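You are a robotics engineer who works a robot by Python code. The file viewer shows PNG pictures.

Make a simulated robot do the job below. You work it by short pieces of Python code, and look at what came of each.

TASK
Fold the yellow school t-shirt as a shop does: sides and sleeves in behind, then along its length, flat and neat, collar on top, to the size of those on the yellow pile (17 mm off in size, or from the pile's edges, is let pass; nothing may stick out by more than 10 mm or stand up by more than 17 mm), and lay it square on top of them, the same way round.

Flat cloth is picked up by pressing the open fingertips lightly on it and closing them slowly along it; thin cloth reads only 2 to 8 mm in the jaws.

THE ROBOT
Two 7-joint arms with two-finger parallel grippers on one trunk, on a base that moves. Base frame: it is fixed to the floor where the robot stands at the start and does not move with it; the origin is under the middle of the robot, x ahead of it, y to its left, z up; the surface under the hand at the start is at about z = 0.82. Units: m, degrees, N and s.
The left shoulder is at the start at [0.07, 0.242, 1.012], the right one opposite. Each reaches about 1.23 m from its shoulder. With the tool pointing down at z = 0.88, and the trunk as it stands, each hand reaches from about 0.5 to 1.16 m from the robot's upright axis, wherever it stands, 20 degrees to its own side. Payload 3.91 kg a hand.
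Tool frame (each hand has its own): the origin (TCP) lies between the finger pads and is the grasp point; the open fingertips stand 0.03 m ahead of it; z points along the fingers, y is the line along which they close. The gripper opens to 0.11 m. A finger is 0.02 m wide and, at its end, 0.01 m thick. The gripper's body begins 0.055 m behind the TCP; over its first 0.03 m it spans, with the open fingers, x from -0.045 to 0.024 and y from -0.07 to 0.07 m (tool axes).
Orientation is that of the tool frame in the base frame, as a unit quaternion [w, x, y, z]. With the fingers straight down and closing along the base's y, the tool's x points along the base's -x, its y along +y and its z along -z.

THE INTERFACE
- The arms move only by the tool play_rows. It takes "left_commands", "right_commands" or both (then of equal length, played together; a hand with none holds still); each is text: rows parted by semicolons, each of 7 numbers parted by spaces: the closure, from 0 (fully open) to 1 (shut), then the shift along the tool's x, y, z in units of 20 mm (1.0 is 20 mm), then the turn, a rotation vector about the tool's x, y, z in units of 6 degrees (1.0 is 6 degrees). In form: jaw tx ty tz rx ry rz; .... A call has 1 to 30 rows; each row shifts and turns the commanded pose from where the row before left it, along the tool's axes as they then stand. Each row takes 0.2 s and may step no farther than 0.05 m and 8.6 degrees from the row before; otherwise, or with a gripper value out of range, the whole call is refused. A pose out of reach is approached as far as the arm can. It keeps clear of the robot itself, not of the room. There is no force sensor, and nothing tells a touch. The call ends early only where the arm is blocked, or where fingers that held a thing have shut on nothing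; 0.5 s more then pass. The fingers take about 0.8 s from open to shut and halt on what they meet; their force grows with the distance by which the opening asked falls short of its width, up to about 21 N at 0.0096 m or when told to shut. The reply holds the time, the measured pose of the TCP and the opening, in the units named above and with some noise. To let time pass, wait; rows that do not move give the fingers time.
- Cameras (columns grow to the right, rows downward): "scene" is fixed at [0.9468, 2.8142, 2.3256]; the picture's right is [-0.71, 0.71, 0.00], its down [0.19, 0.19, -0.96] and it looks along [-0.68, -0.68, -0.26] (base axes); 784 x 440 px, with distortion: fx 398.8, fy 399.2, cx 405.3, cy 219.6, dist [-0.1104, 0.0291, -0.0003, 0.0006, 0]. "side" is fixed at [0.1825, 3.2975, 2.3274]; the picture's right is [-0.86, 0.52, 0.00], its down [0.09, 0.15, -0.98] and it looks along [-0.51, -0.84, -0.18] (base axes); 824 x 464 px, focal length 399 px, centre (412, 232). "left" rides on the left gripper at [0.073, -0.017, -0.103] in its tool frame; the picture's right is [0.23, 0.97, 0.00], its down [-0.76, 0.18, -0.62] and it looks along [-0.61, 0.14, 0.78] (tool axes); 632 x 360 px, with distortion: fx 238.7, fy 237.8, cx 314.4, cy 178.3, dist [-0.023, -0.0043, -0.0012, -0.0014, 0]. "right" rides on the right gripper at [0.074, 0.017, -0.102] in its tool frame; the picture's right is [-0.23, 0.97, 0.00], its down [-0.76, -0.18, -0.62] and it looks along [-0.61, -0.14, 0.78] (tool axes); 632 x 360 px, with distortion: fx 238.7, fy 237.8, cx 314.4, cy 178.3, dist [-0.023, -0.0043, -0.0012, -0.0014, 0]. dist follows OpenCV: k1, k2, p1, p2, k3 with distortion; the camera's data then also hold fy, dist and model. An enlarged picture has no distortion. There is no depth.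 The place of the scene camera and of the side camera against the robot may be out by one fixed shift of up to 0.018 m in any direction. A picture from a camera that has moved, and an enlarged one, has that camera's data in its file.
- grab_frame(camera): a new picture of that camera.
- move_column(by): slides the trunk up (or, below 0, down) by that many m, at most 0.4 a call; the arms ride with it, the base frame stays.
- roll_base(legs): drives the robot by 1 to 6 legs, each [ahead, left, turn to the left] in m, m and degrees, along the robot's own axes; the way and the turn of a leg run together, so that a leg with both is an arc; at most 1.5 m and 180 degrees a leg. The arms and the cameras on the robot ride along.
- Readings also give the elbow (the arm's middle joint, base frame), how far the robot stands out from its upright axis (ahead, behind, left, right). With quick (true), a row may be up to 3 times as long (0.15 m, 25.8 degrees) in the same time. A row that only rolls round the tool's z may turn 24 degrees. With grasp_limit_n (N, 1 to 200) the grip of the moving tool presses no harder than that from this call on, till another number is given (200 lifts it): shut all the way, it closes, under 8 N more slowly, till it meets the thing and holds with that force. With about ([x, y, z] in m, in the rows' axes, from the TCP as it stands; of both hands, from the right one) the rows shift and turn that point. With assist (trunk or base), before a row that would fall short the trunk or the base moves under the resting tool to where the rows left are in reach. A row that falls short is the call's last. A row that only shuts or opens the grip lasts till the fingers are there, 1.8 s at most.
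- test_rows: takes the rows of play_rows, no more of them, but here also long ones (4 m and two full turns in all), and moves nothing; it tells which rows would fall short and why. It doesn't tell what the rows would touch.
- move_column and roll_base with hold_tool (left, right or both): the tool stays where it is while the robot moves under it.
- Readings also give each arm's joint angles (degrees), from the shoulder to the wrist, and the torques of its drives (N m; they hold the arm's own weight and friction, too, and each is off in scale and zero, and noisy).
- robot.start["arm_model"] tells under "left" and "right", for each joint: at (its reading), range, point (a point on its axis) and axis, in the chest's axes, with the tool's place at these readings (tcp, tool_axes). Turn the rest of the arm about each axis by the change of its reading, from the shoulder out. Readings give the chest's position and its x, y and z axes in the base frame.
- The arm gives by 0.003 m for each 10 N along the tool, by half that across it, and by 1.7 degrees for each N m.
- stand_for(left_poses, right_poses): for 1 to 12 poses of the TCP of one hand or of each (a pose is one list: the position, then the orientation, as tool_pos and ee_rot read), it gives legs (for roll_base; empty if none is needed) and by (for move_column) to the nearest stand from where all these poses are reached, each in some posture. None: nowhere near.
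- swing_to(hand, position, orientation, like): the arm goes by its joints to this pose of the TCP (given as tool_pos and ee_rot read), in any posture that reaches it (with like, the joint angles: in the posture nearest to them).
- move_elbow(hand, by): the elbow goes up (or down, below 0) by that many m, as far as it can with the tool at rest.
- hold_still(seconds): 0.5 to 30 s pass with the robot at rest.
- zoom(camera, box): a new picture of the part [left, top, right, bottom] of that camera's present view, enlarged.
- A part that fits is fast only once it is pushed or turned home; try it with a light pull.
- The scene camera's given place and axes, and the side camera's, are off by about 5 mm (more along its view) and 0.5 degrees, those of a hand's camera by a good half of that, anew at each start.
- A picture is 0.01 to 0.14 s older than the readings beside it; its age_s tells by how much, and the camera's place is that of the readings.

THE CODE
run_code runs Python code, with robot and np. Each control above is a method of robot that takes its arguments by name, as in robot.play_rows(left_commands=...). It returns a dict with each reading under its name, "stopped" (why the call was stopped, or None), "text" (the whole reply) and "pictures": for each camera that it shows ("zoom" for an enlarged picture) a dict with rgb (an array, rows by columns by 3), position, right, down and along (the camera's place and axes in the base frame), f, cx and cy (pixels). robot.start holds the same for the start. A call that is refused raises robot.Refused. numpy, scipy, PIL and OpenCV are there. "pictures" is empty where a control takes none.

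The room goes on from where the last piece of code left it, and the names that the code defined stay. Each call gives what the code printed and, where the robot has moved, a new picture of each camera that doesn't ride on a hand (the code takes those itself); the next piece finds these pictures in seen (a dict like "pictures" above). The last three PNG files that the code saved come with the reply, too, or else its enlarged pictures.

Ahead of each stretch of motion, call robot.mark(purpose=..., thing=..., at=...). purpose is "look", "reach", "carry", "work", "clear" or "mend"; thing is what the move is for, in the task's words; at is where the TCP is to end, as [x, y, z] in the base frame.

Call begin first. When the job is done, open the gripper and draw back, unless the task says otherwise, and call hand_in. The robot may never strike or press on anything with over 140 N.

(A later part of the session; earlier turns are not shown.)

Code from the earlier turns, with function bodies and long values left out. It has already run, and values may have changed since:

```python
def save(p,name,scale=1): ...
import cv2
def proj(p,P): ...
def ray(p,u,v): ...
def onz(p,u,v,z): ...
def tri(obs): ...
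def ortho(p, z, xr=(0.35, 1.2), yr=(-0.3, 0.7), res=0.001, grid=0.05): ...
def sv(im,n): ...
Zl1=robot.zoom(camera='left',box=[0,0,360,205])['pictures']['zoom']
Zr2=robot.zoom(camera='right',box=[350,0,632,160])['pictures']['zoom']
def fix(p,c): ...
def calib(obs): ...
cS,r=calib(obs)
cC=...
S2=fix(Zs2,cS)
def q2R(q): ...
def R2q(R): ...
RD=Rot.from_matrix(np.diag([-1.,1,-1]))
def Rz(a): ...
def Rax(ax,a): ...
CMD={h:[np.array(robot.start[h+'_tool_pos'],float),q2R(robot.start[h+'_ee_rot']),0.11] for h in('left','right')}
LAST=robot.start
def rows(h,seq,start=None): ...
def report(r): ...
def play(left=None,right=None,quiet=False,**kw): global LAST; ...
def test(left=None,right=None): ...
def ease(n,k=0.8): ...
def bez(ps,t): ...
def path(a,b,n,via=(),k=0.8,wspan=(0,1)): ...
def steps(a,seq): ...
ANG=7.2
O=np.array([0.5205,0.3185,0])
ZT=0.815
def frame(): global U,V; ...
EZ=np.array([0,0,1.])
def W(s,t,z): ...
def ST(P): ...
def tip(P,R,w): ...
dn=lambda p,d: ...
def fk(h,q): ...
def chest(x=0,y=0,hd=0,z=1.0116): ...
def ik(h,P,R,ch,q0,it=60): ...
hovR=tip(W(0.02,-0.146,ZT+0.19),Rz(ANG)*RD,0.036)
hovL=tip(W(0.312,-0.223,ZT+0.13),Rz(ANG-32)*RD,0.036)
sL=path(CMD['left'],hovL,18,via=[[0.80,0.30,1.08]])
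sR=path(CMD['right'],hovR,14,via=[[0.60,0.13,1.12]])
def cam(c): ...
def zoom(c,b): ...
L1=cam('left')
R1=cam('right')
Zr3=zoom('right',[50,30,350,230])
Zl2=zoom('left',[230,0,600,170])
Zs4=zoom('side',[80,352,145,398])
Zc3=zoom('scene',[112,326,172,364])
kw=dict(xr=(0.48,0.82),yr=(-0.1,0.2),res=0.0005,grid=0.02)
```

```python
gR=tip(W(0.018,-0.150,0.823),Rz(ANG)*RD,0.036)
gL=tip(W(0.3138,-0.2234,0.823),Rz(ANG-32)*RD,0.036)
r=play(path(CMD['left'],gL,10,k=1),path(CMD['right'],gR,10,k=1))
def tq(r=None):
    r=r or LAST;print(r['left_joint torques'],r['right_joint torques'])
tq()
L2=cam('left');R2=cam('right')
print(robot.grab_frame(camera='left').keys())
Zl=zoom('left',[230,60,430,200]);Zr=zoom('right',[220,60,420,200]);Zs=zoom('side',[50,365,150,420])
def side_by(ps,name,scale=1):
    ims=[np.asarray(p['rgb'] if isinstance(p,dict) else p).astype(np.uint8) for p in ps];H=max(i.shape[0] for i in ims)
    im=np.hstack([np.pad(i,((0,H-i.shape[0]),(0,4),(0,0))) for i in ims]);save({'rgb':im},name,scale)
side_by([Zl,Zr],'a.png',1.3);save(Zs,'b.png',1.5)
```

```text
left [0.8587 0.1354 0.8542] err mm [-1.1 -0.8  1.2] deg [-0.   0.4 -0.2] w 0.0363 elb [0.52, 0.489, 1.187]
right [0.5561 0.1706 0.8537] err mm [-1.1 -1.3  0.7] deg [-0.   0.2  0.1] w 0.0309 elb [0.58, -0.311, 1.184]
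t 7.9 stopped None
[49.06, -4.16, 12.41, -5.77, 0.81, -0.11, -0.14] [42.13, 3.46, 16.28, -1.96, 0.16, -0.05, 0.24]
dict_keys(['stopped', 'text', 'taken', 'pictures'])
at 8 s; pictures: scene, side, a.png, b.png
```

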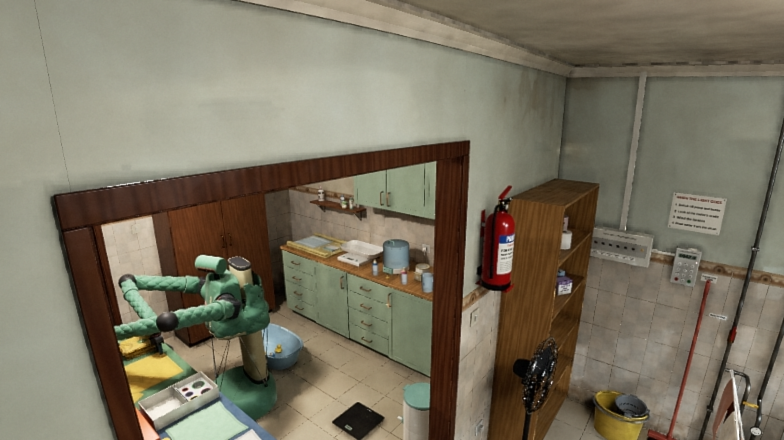

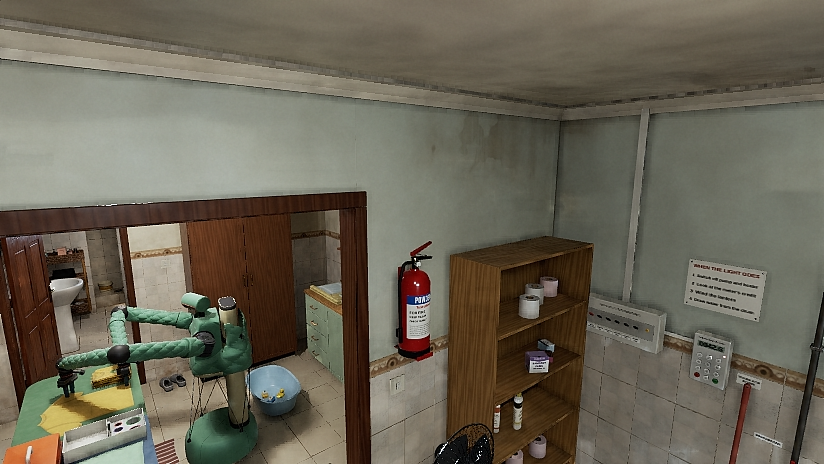

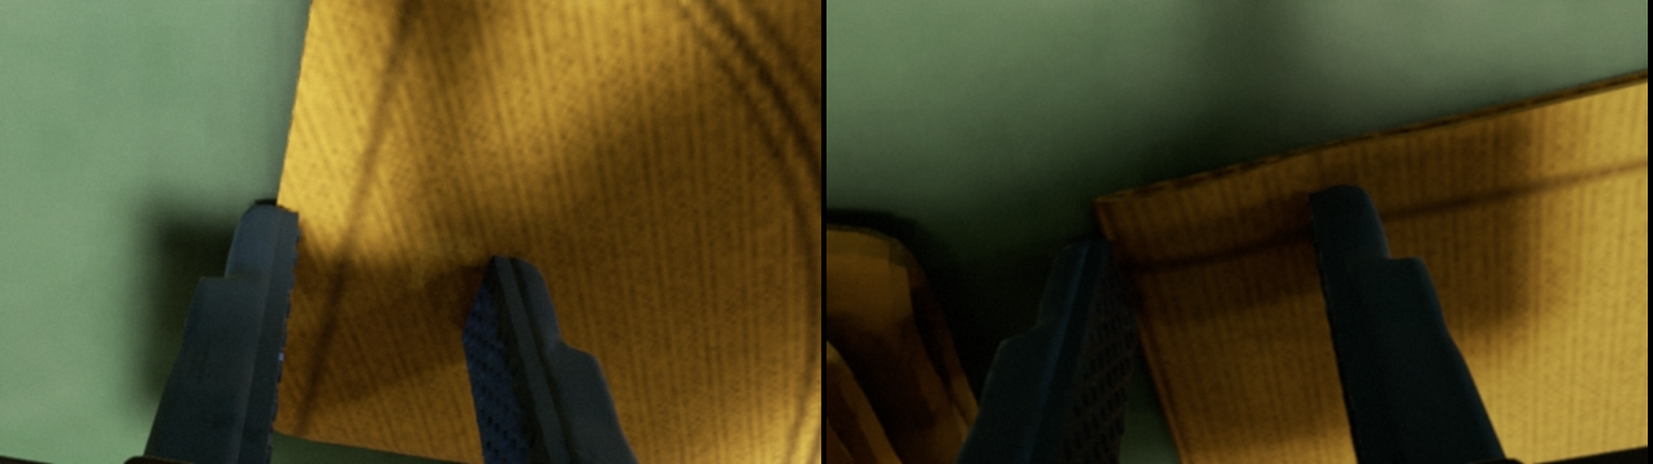

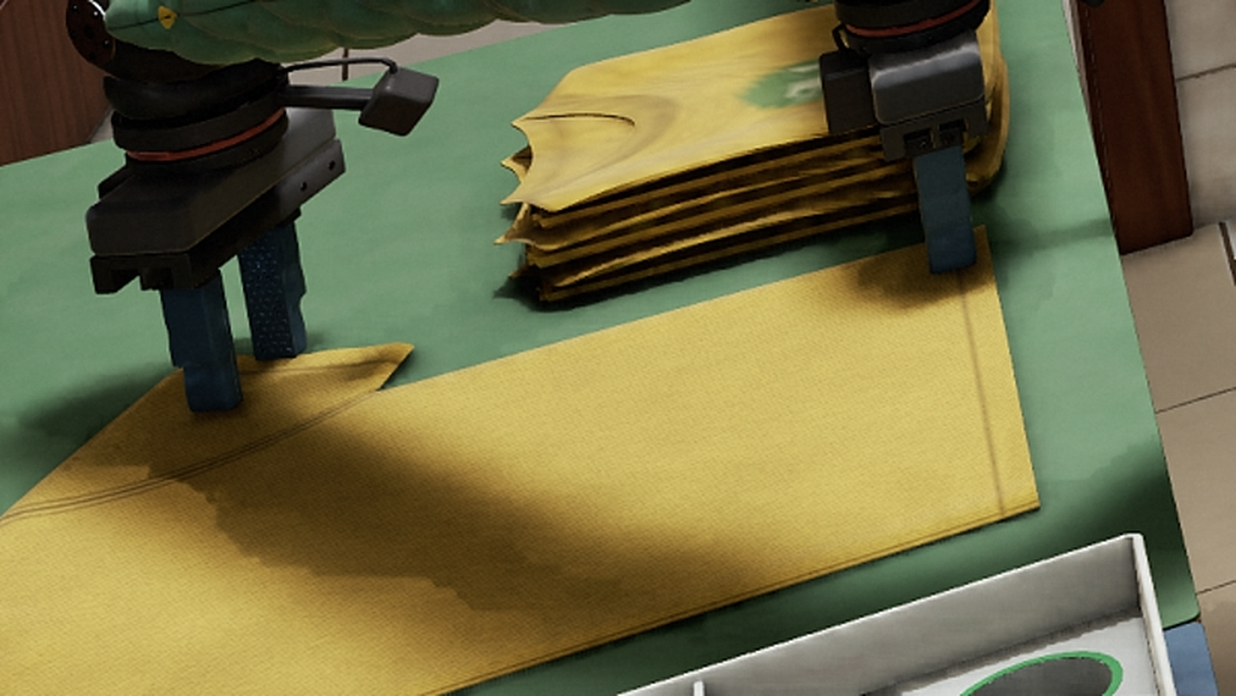

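```python
gR=tip(W(0.018,-0.147,0.817),Rz(ANG)*RD,0.036)
gL=tip(W(0.3143,-0.2226,0.817),Rz(ANG-32)*RD,0.036)
r=play(path(CMD['left'],gL,3,k=0.5),path(CMD['right'],gR,3,k=0.5));tq()
def look(sidebox=[50,365,150,420],hb=((230,60,430,200),(220,60,420,200))):
    global Zl,Zr,Zs
    Zl=zoom('left',hb[0]);Zr=zoom('right',hb[1]);Zs=zoom('side',sidebox)
    side_by([Zl,Zr],'a.png',1.3);save(Zs,'b.png',1.5)
look()
```

```text
left [0.8589 0.1357 0.8526] err mm [-1.3 -1.3  5.6] deg [ 0.1  0.3 -0.2] w 0.0363 elb [0.521, 0.489, 1.185]
right [0.5558 0.1731 0.852 ] err mm [-1.  -1.8  5. ] deg [0.1 0.1 0. ] w 0.0351 elb [0.581, -0.309, 1.182]
t 8.9 stopped None
[41.44, -3.36, 9.84, -5.82, 0.24, 0.26, 0.1] [38.02, 1.8, 12.26, -1.97, 0.11, -0.58, -0.12]
at 9 s; pictures: scene, side, a.png, b.png
```

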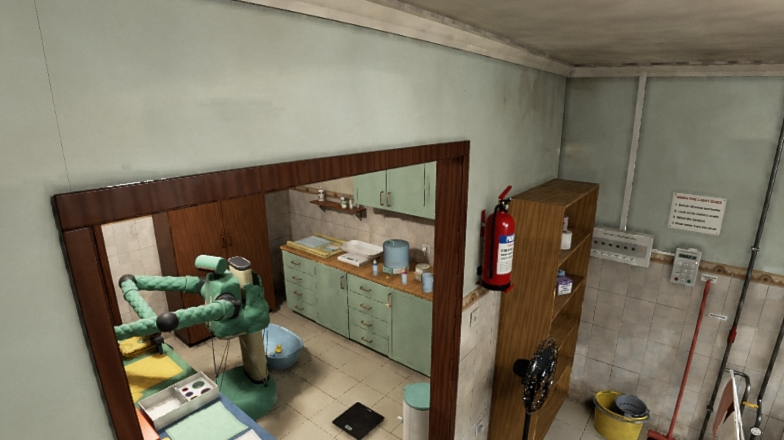

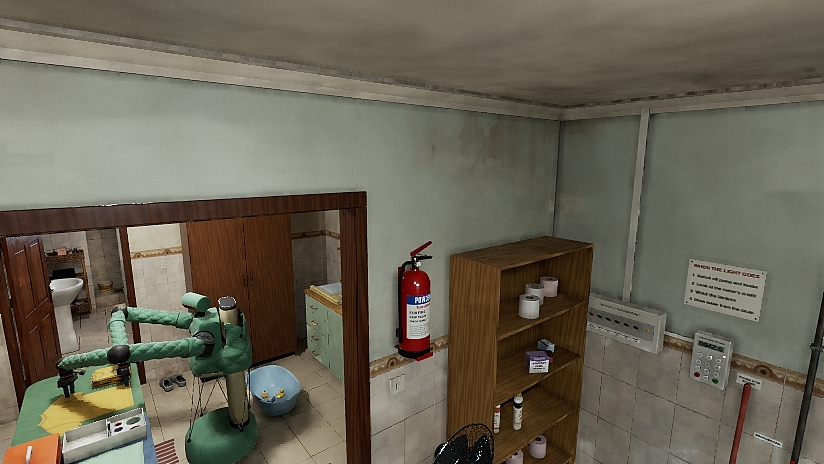

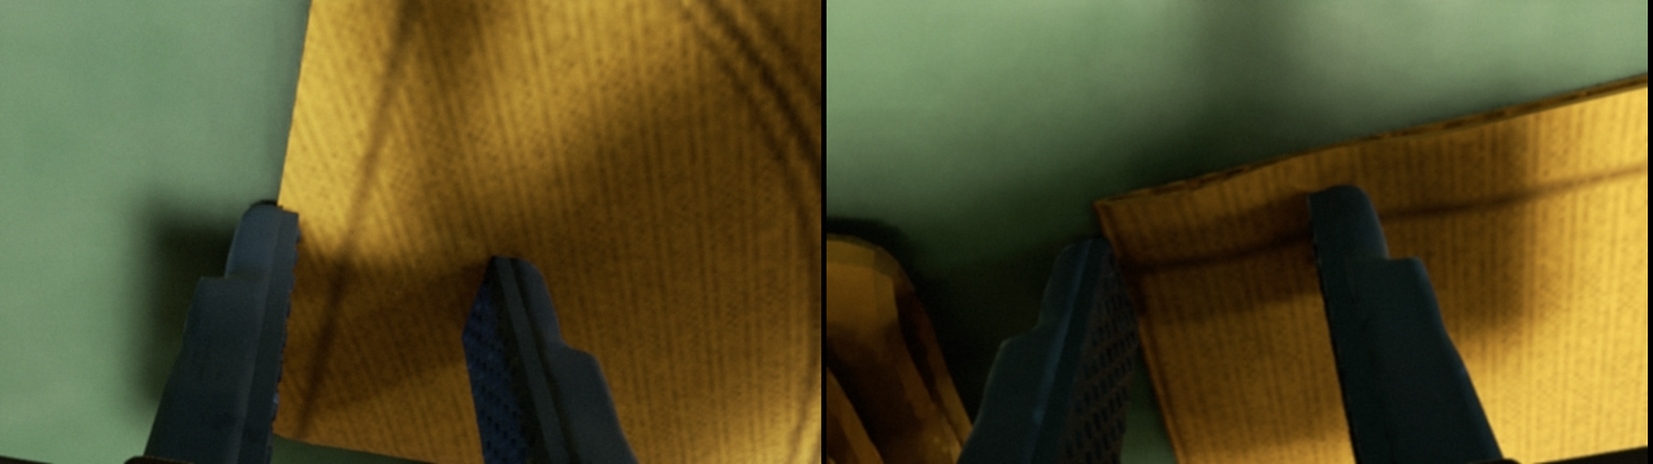

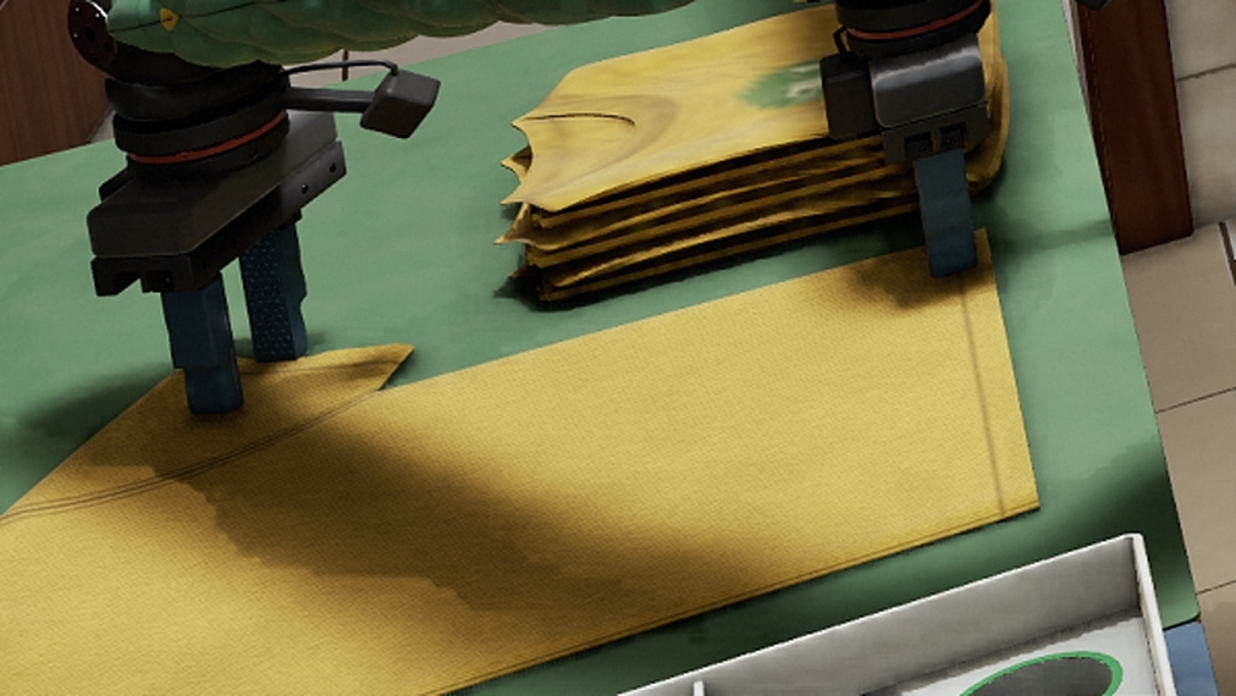

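```python
ZT=0.820
def pinch(h,d,z=None,n=8,hold=3):
    P,R,w=CMD[h];d=np.asarray(d,float);out=[]
    for i in range(1,n+1):
        wi=w*(1-i/n);Q=P+d*(w-wi)/2
        if z is not None:Q=Q.copy();Q[2]=z+(R.apply([0,0,-0.03]))[2]
        out.append((Q,R,wi))
    return out+[out[-1]]*hold
nL=Rz(ANG-32).apply([0,1,0])
robot.mark(purpose='work',thing='yellow t-shirt, pinch right sleeve and hem corner',at=list(CMD['left'][0]+nL*0.018))
r=play(pinch('left',nL,0.819),pinch('right',V,0.819));tq();look()
```

```text
left [0.8662 0.1515 0.8528] err mm [-1.6 -1.9  3.8] deg [-0.2  0.  -0.2] w 0.0054 elb [0.517, 0.498, 1.181]
right [0.5536 0.1904 0.8523] err mm [-0.9 -2.4  3.3] deg [ 0.1  0.  -0.1] w 0.0051 elb [0.582, -0.291, 1.184]
t 11.2 stopped None
[45.29, -4.07, 10.9, -5.92, -0.01, -0.13, -0.03] [39.61, 2.9, 15.28, -3.0, -0.09, -0.51, 0.26]
at 11 s; pictures: scene, side, a.png, b.png
```

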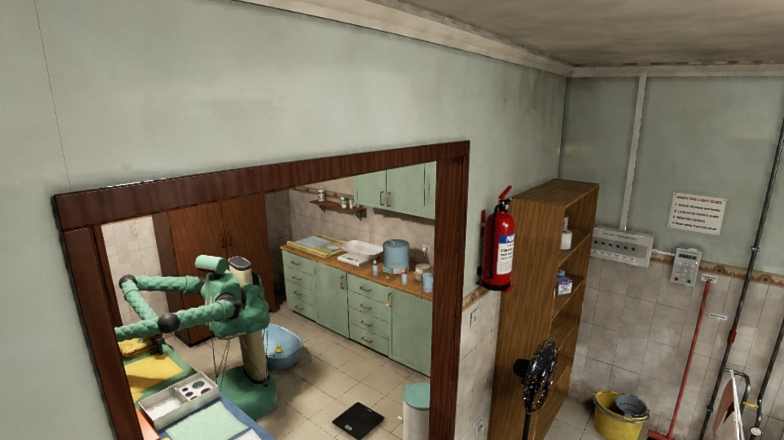

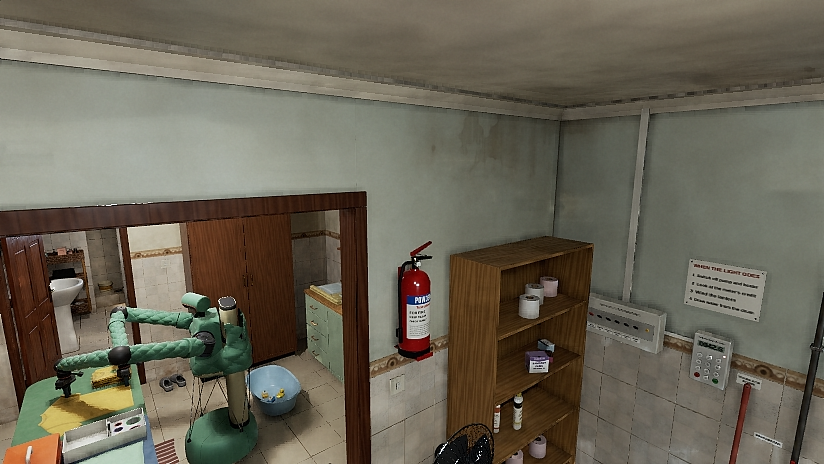

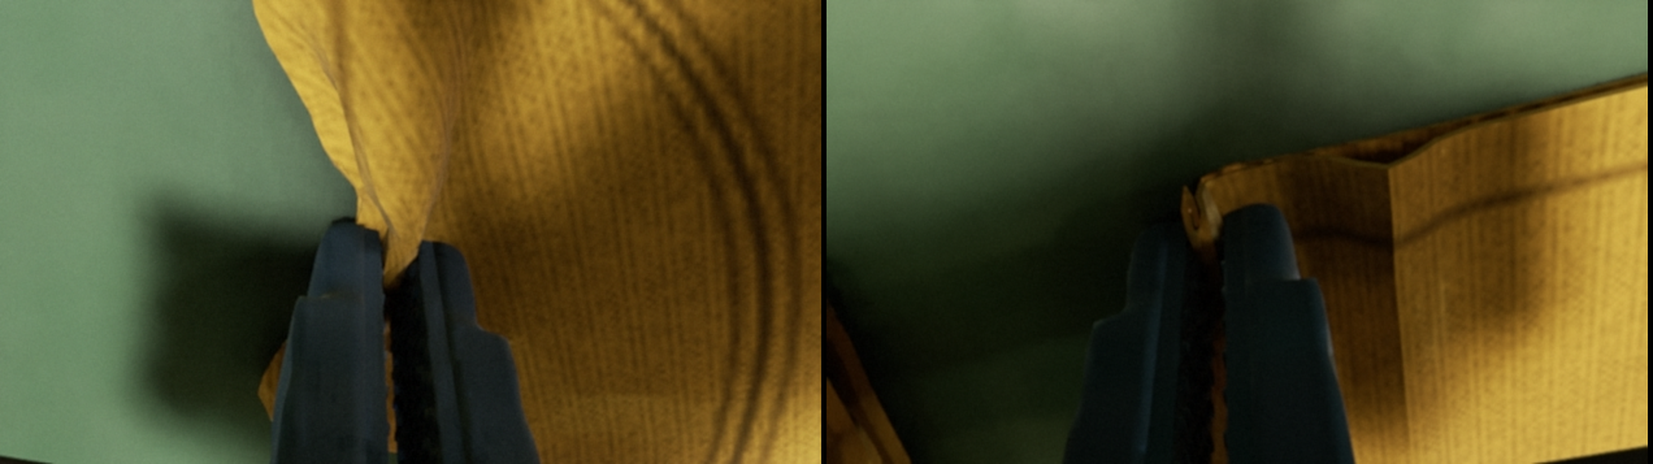

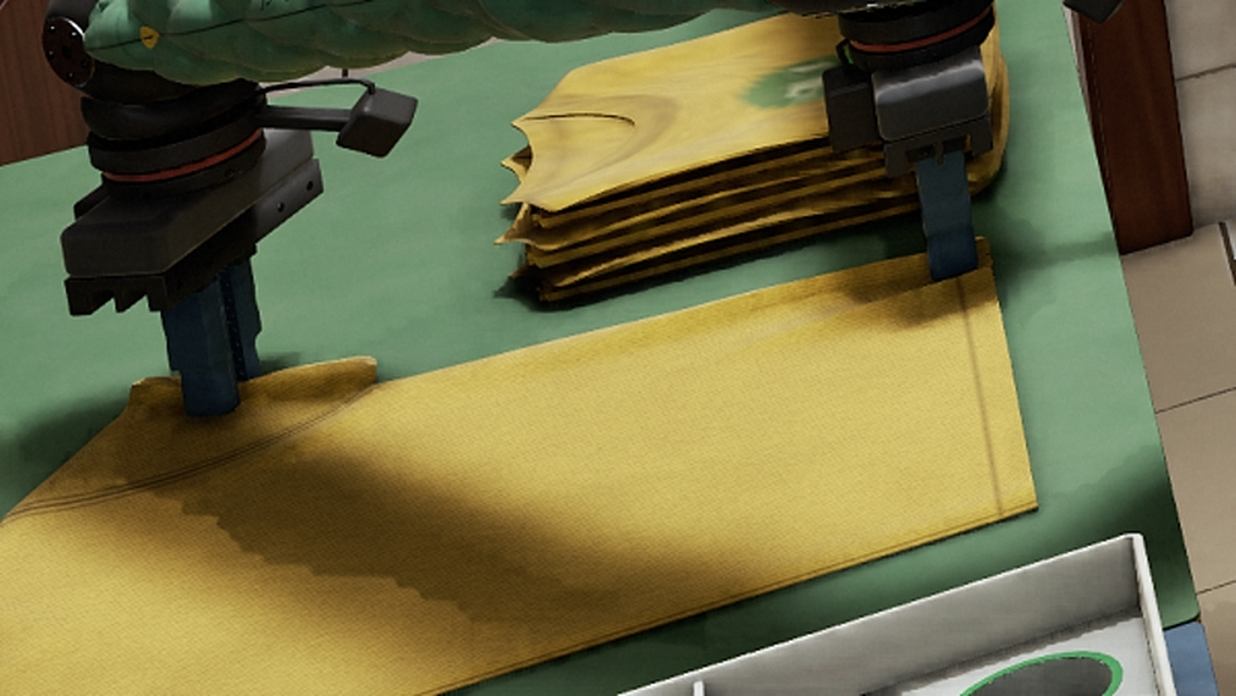

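```python
def sm(x): x=np.clip(x,0,1);return x*x*(3-2*x)
def tips(h): return CMD[h][0]+CMD[h][1].apply([0,0,0.03])
def flip(h,sg,t_end,z_end,yaw0,tilt,n=20,hk=0.95,pk=0.7,ds=0):
    # sg=-1: right side (moves to +V), +1: left side
    P=tips(h);s0,t0=ST(P);z0=P[2];d=abs(t_end-t0)/2;out=[]
    for x in ease(n,0.8):
        ps=np.pi*x
        t=(t0+t_end)/2+(t0-t_end)/2*np.cos(ps);z=z0+(z_end-z0)*x+hk*d*np.sin(ps)
        a=np.radians(yaw0);yaw=np.degrees(np.arctan2(np.sin(a)*np.cos(ps),np.cos(a)));pit=pk*np.degrees(np.arcsin(abs(np.sin(a))*np.sin(ps)))
        R=Rz(ANG+yaw)*Rax([0,1,0],-pit)*Rax([1,0,0],sg*tilt*sm((x-0.25)/0.7))*RD
        out.append(tip(W(s0+ds*x,t,z),R,0))
    return out
sL=flip('left',-1,0.020,0.835,-32,35);sR=flip('right',-1,-0.055,0.834,0,35)
print(steps(CMD['left'],sL),steps(CMD['right'],sR),sL[-1][1].apply([0,0,1]),sL[9][1].apply([0,0,1]))
t=test(sL,sR)['text'];print(t)
if t.startswith('every'):
    robot.mark(purpose='work',thing='yellow t-shirt, fold right side and sleeve in',at=list(sL[-1][0]))
    r=play(sL,sR);tq();look([30,365,150,433],((130,0,530,240),(120,0,520,240)))
```

```text
(np.float64(0.0269), np.float64(7.8)) (np.float64(0.011), np.float64(5.31)) [ 0.36251712 -0.4444899  -0.81915204] [ 0.39428905 -0.12875258 -0.90992248]
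every row is in reach
left [0.8274 0.3914 0.8603] err mm [-1.  -0.9  0.7] deg [ 0.3 -0.1 -0.1] w 0.005 elb [0.318, 0.715, 1.107]
right [0.5427 0.2815 0.8591] err mm [-0.4 -1.8  0.5] deg [ 0.2 -0.  -0.1] w 0.005 elb [0.541, -0.074, 1.221]
t 15.6 stopped None
[34.88, -10.8, 13.5, -1.63, 0.67, 0.35, -0.11] [38.65, 13.77, 14.89, -5.39, -0.17, 0.43, 0.05]
at 16 s; pictures: scene, side, a.png, b.png
```

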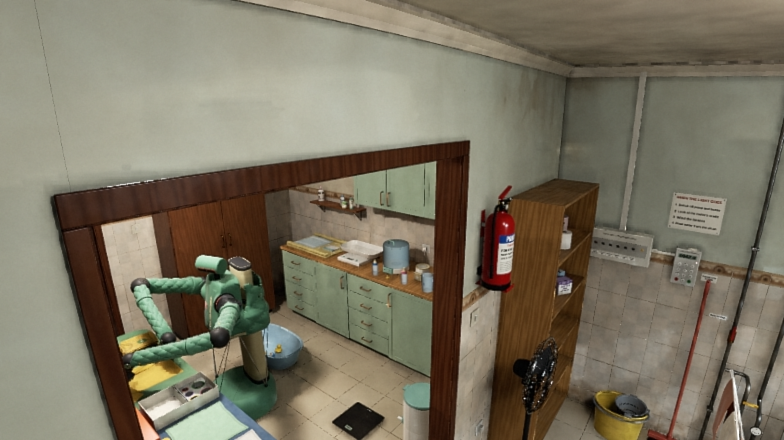

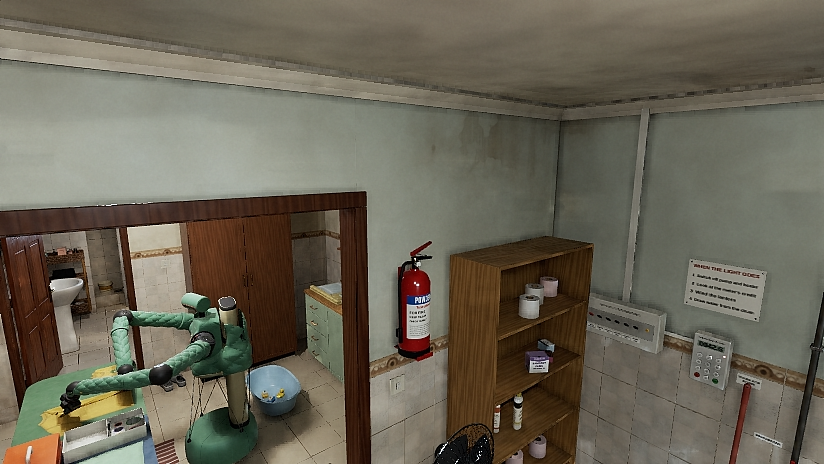

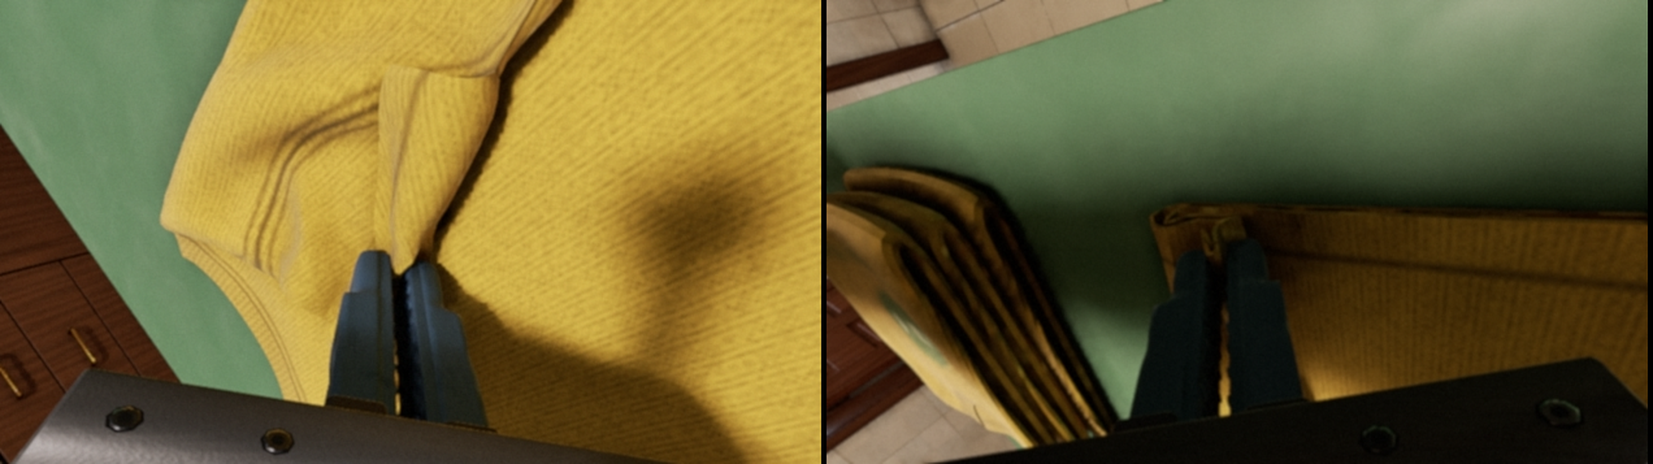

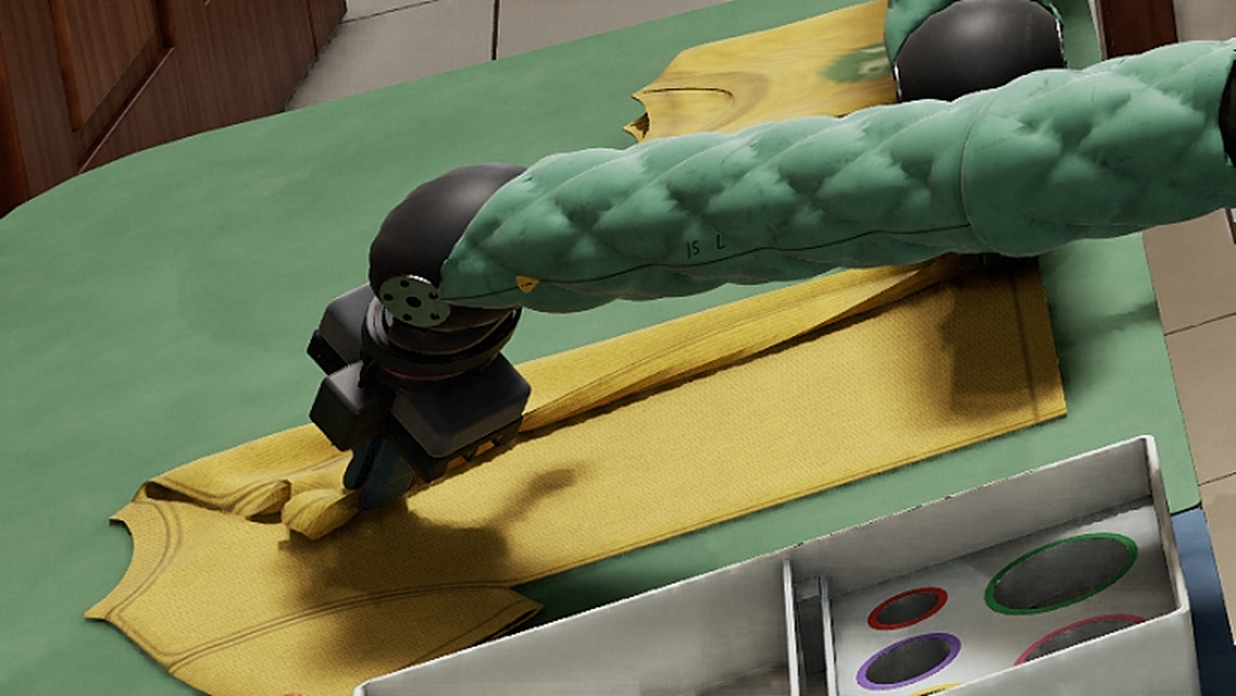

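```python
def orthoS(p,z,sr=(-0.04,0.48),tr=(-0.2,0.28),res=0.0007,grid=0.05,lines=(-0.0925,0.0895),Wf=None):
    ss=np.arange(sr[1],sr[0],-res);ts=np.arange(tr[1],tr[0],-res)
    S,T=np.meshgrid(ss,ts,indexing='ij');o,u,v=Wf or (O,U,V)
    P=o+S[...,None]*u+T[...,None]*v+z*EZ
    uv=proj(p,P).astype(np.float32)
    im=cv2.remap(np.ascontiguousarray(p['rgb']).astype(np.uint8),uv[...,0],uv[...,1],cv2.INTER_CUBIC)
    im=(255*(im/255.)**0.75).astype(np.uint8);ov=im.copy()
    gs=np.arange(np.ceil(sr[0]/grid)*grid,sr[1],grid);gt=np.arange(np.ceil(tr[0]/grid)*grid,tr[1],grid)
    for x in gs:r=int(round((sr[1]-x)/res));cv2.line(ov,(0,r),(im.shape[1],r),(255,255,255),1)
    for y in gt:c=int(round((tr[1]-y)/res));cv2.line(ov,(c,0),(c,im.shape[0]),(255,255,255),1)
    im=cv2.addWeighted(ov,0.3,im,0.7,0);ov=im.copy()
    for y in lines:c=int(round((tr[1]-y)/res));cv2.line(ov,(c,0),(c,im.shape[0]),(255,0,0),1)
    im=cv2.addWeighted(ov,0.6,im,0.4,0)
    for x in gs:r=int(round((sr[1]-x)/res));cv2.putText(im,'%.2f'%x,(2,r-2),0,0.4,(255,0,255),1)
    for y in gt:c=int(round((tr[1]-y)/res));cv2.putText(im,'%.2f'%y,(c+2,12),0,0.4,(255,0,255),1)
    return im
Lf=zoom('left',[0,0,632,360]);Rf=zoom('right',[0,0,632,360]);Cf=zoom('scene',[120,340,200,400])
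kw=dict(tr=(-0.16,0.2))
side_by([orthoS(Lf,0.825,**kw),orthoS(Rf,0.825,**kw),orthoS(Zs,0.825,**kw)],'a.png');side_by([cam('left'),cam('right')],'b.png',1.3);save(Cf,'c.png',1.5)
```

```text
at 16 s; pictures: a.png, b.png, c.png
```

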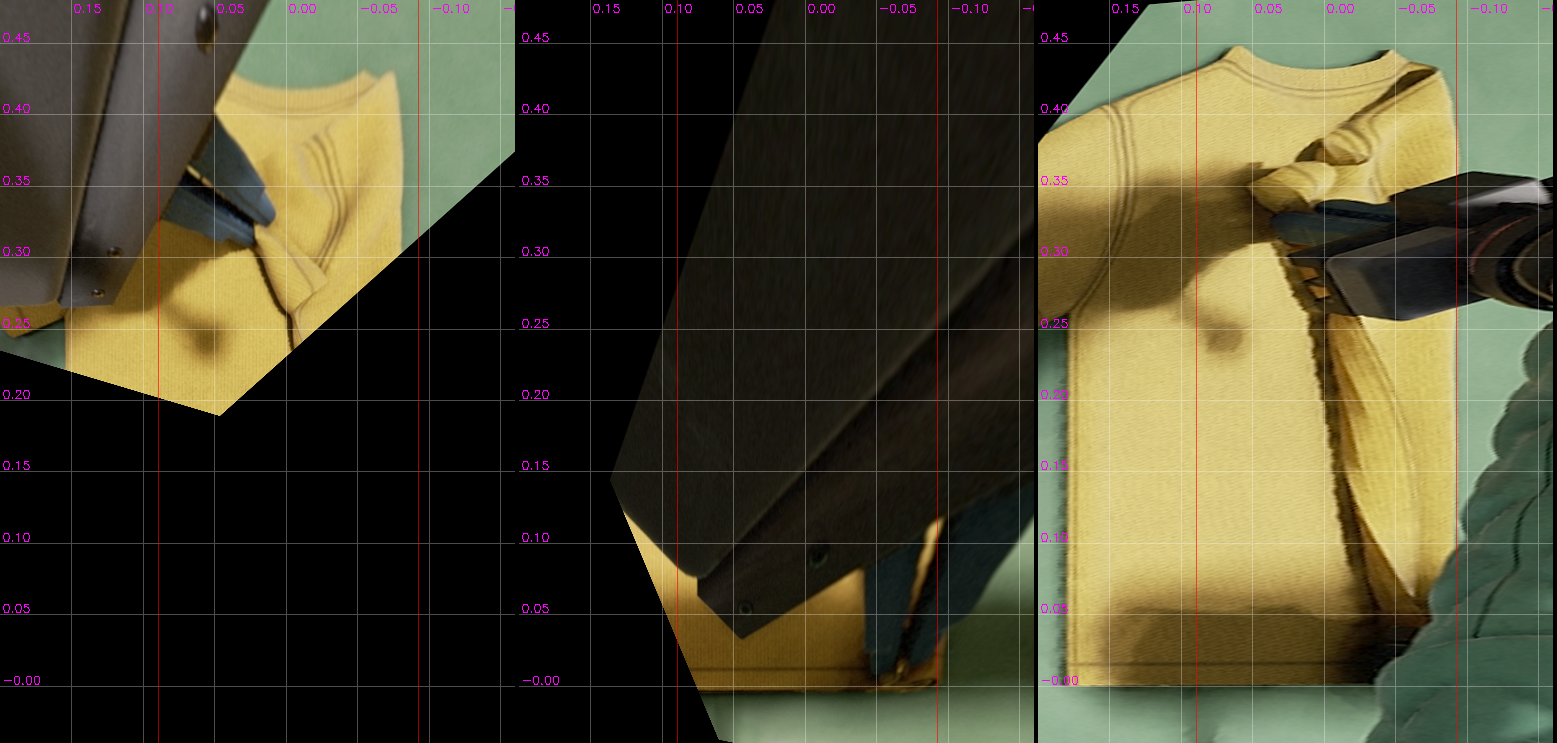

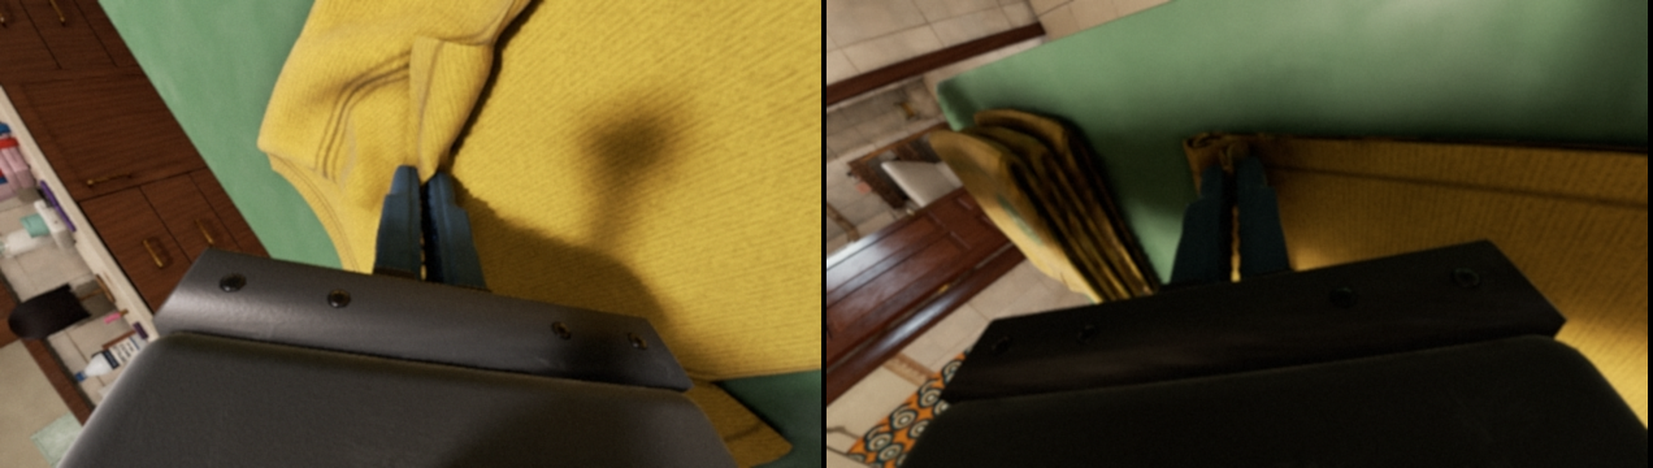

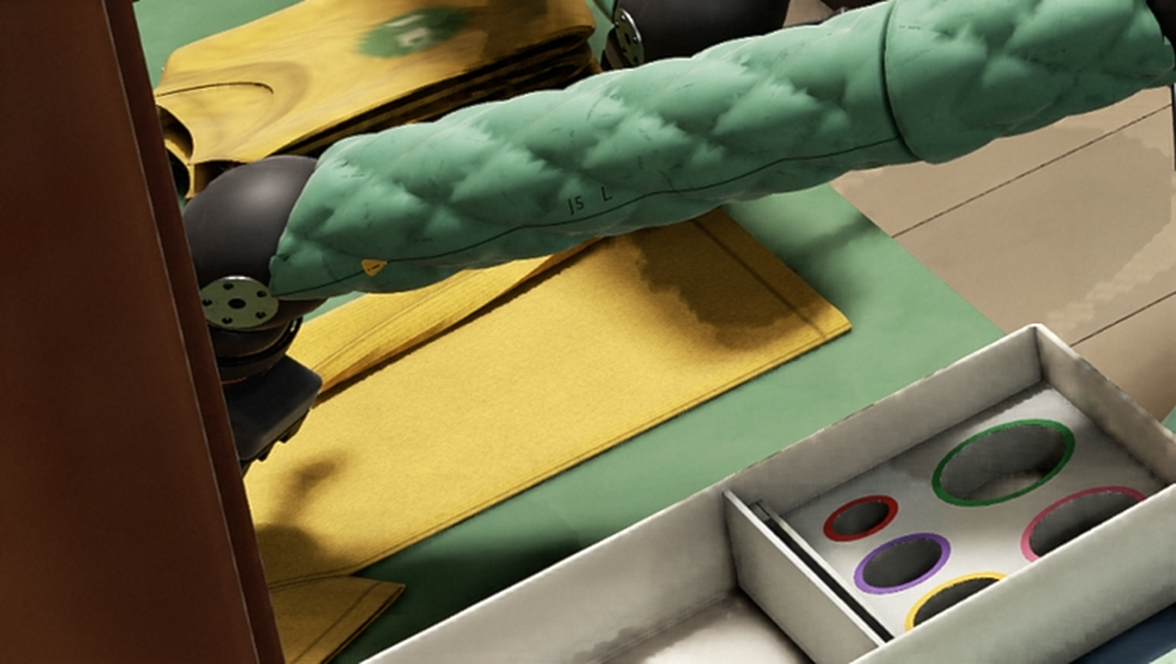

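```python
L3=cam('left');R3=cam('right')
print({k:v for k,v in Lf.items() if k!='rgb'});print({k:v for k,v in L3.items() if k!='rgb'})
side_by([orthoS(L3,0.822,**kw),orthoS(Lf,0.822,**kw),orthoS(L3,0.815,**kw)],'a.png')
Zl3=zoom('left',[150,40,400,240]);save(Zl3,'b.png',2)
```

```text
{'position': array([0.7421, 0.3792, 0.9542]), 'right': array([-0.6793,  0.4799, -0.5551]), 'down': array([0.2759, 0.8681, 0.4129]), 'along': array([ 0.6799,  0.1274, -0.7221]), 'f': 209.9, 'cx': 310.3, 'cy': 175.2, 'age_s': 0.047}
{'position': array([0.7421, 0.3792, 0.9542]), 'right': array([-0.6793,  0.4799, -0.5551]), 'down': array([0.2759, 0.8681, 0.4129]), 'along': array([ 0.6799,  0.1274, -0.7221]), 'f': 238.7, 'cx': 314.4, 'cy': 178.3, 'fy': 237.8, 'dist': array([-0.023 , -0.0043, -0.0012, -0.0014,  0.    ]), 'model': 'radial', 'age_s': 0.047}
at 16 s; pictures: a.png, b.png
```

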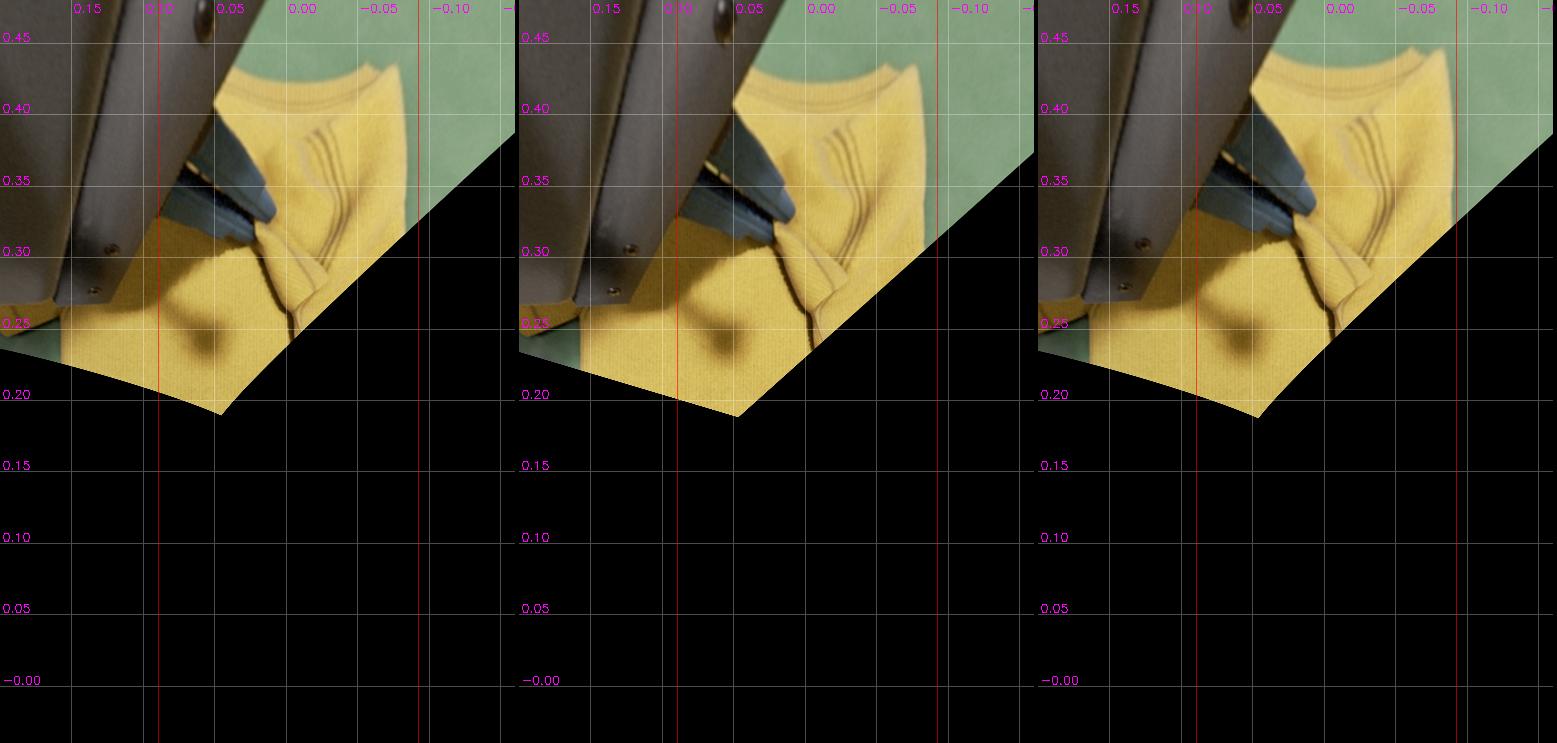

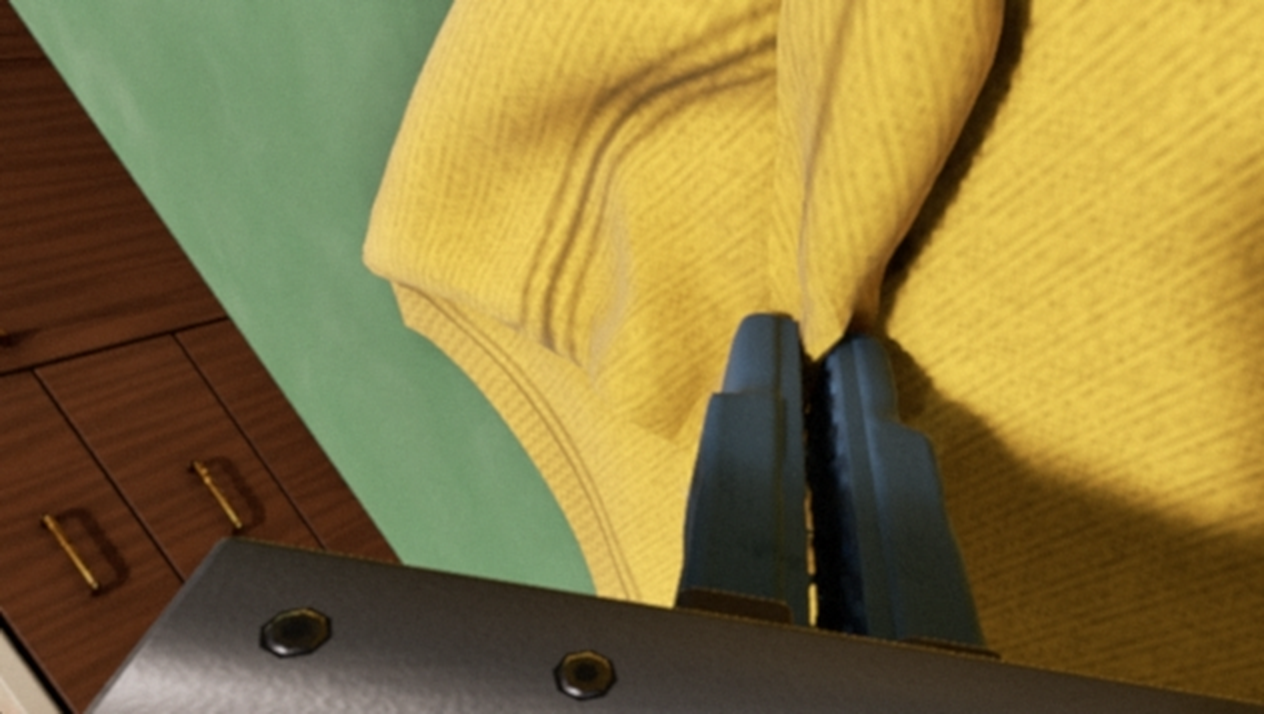

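```python
Zl4=zoom('left',[480,240,632,360]);save(Zl4,'a.png',1.5)
save(L2,'b.png',2);save(R2,'c.png',2)
```

```text
at 16 s; pictures: a.png, b.png, c.png
```

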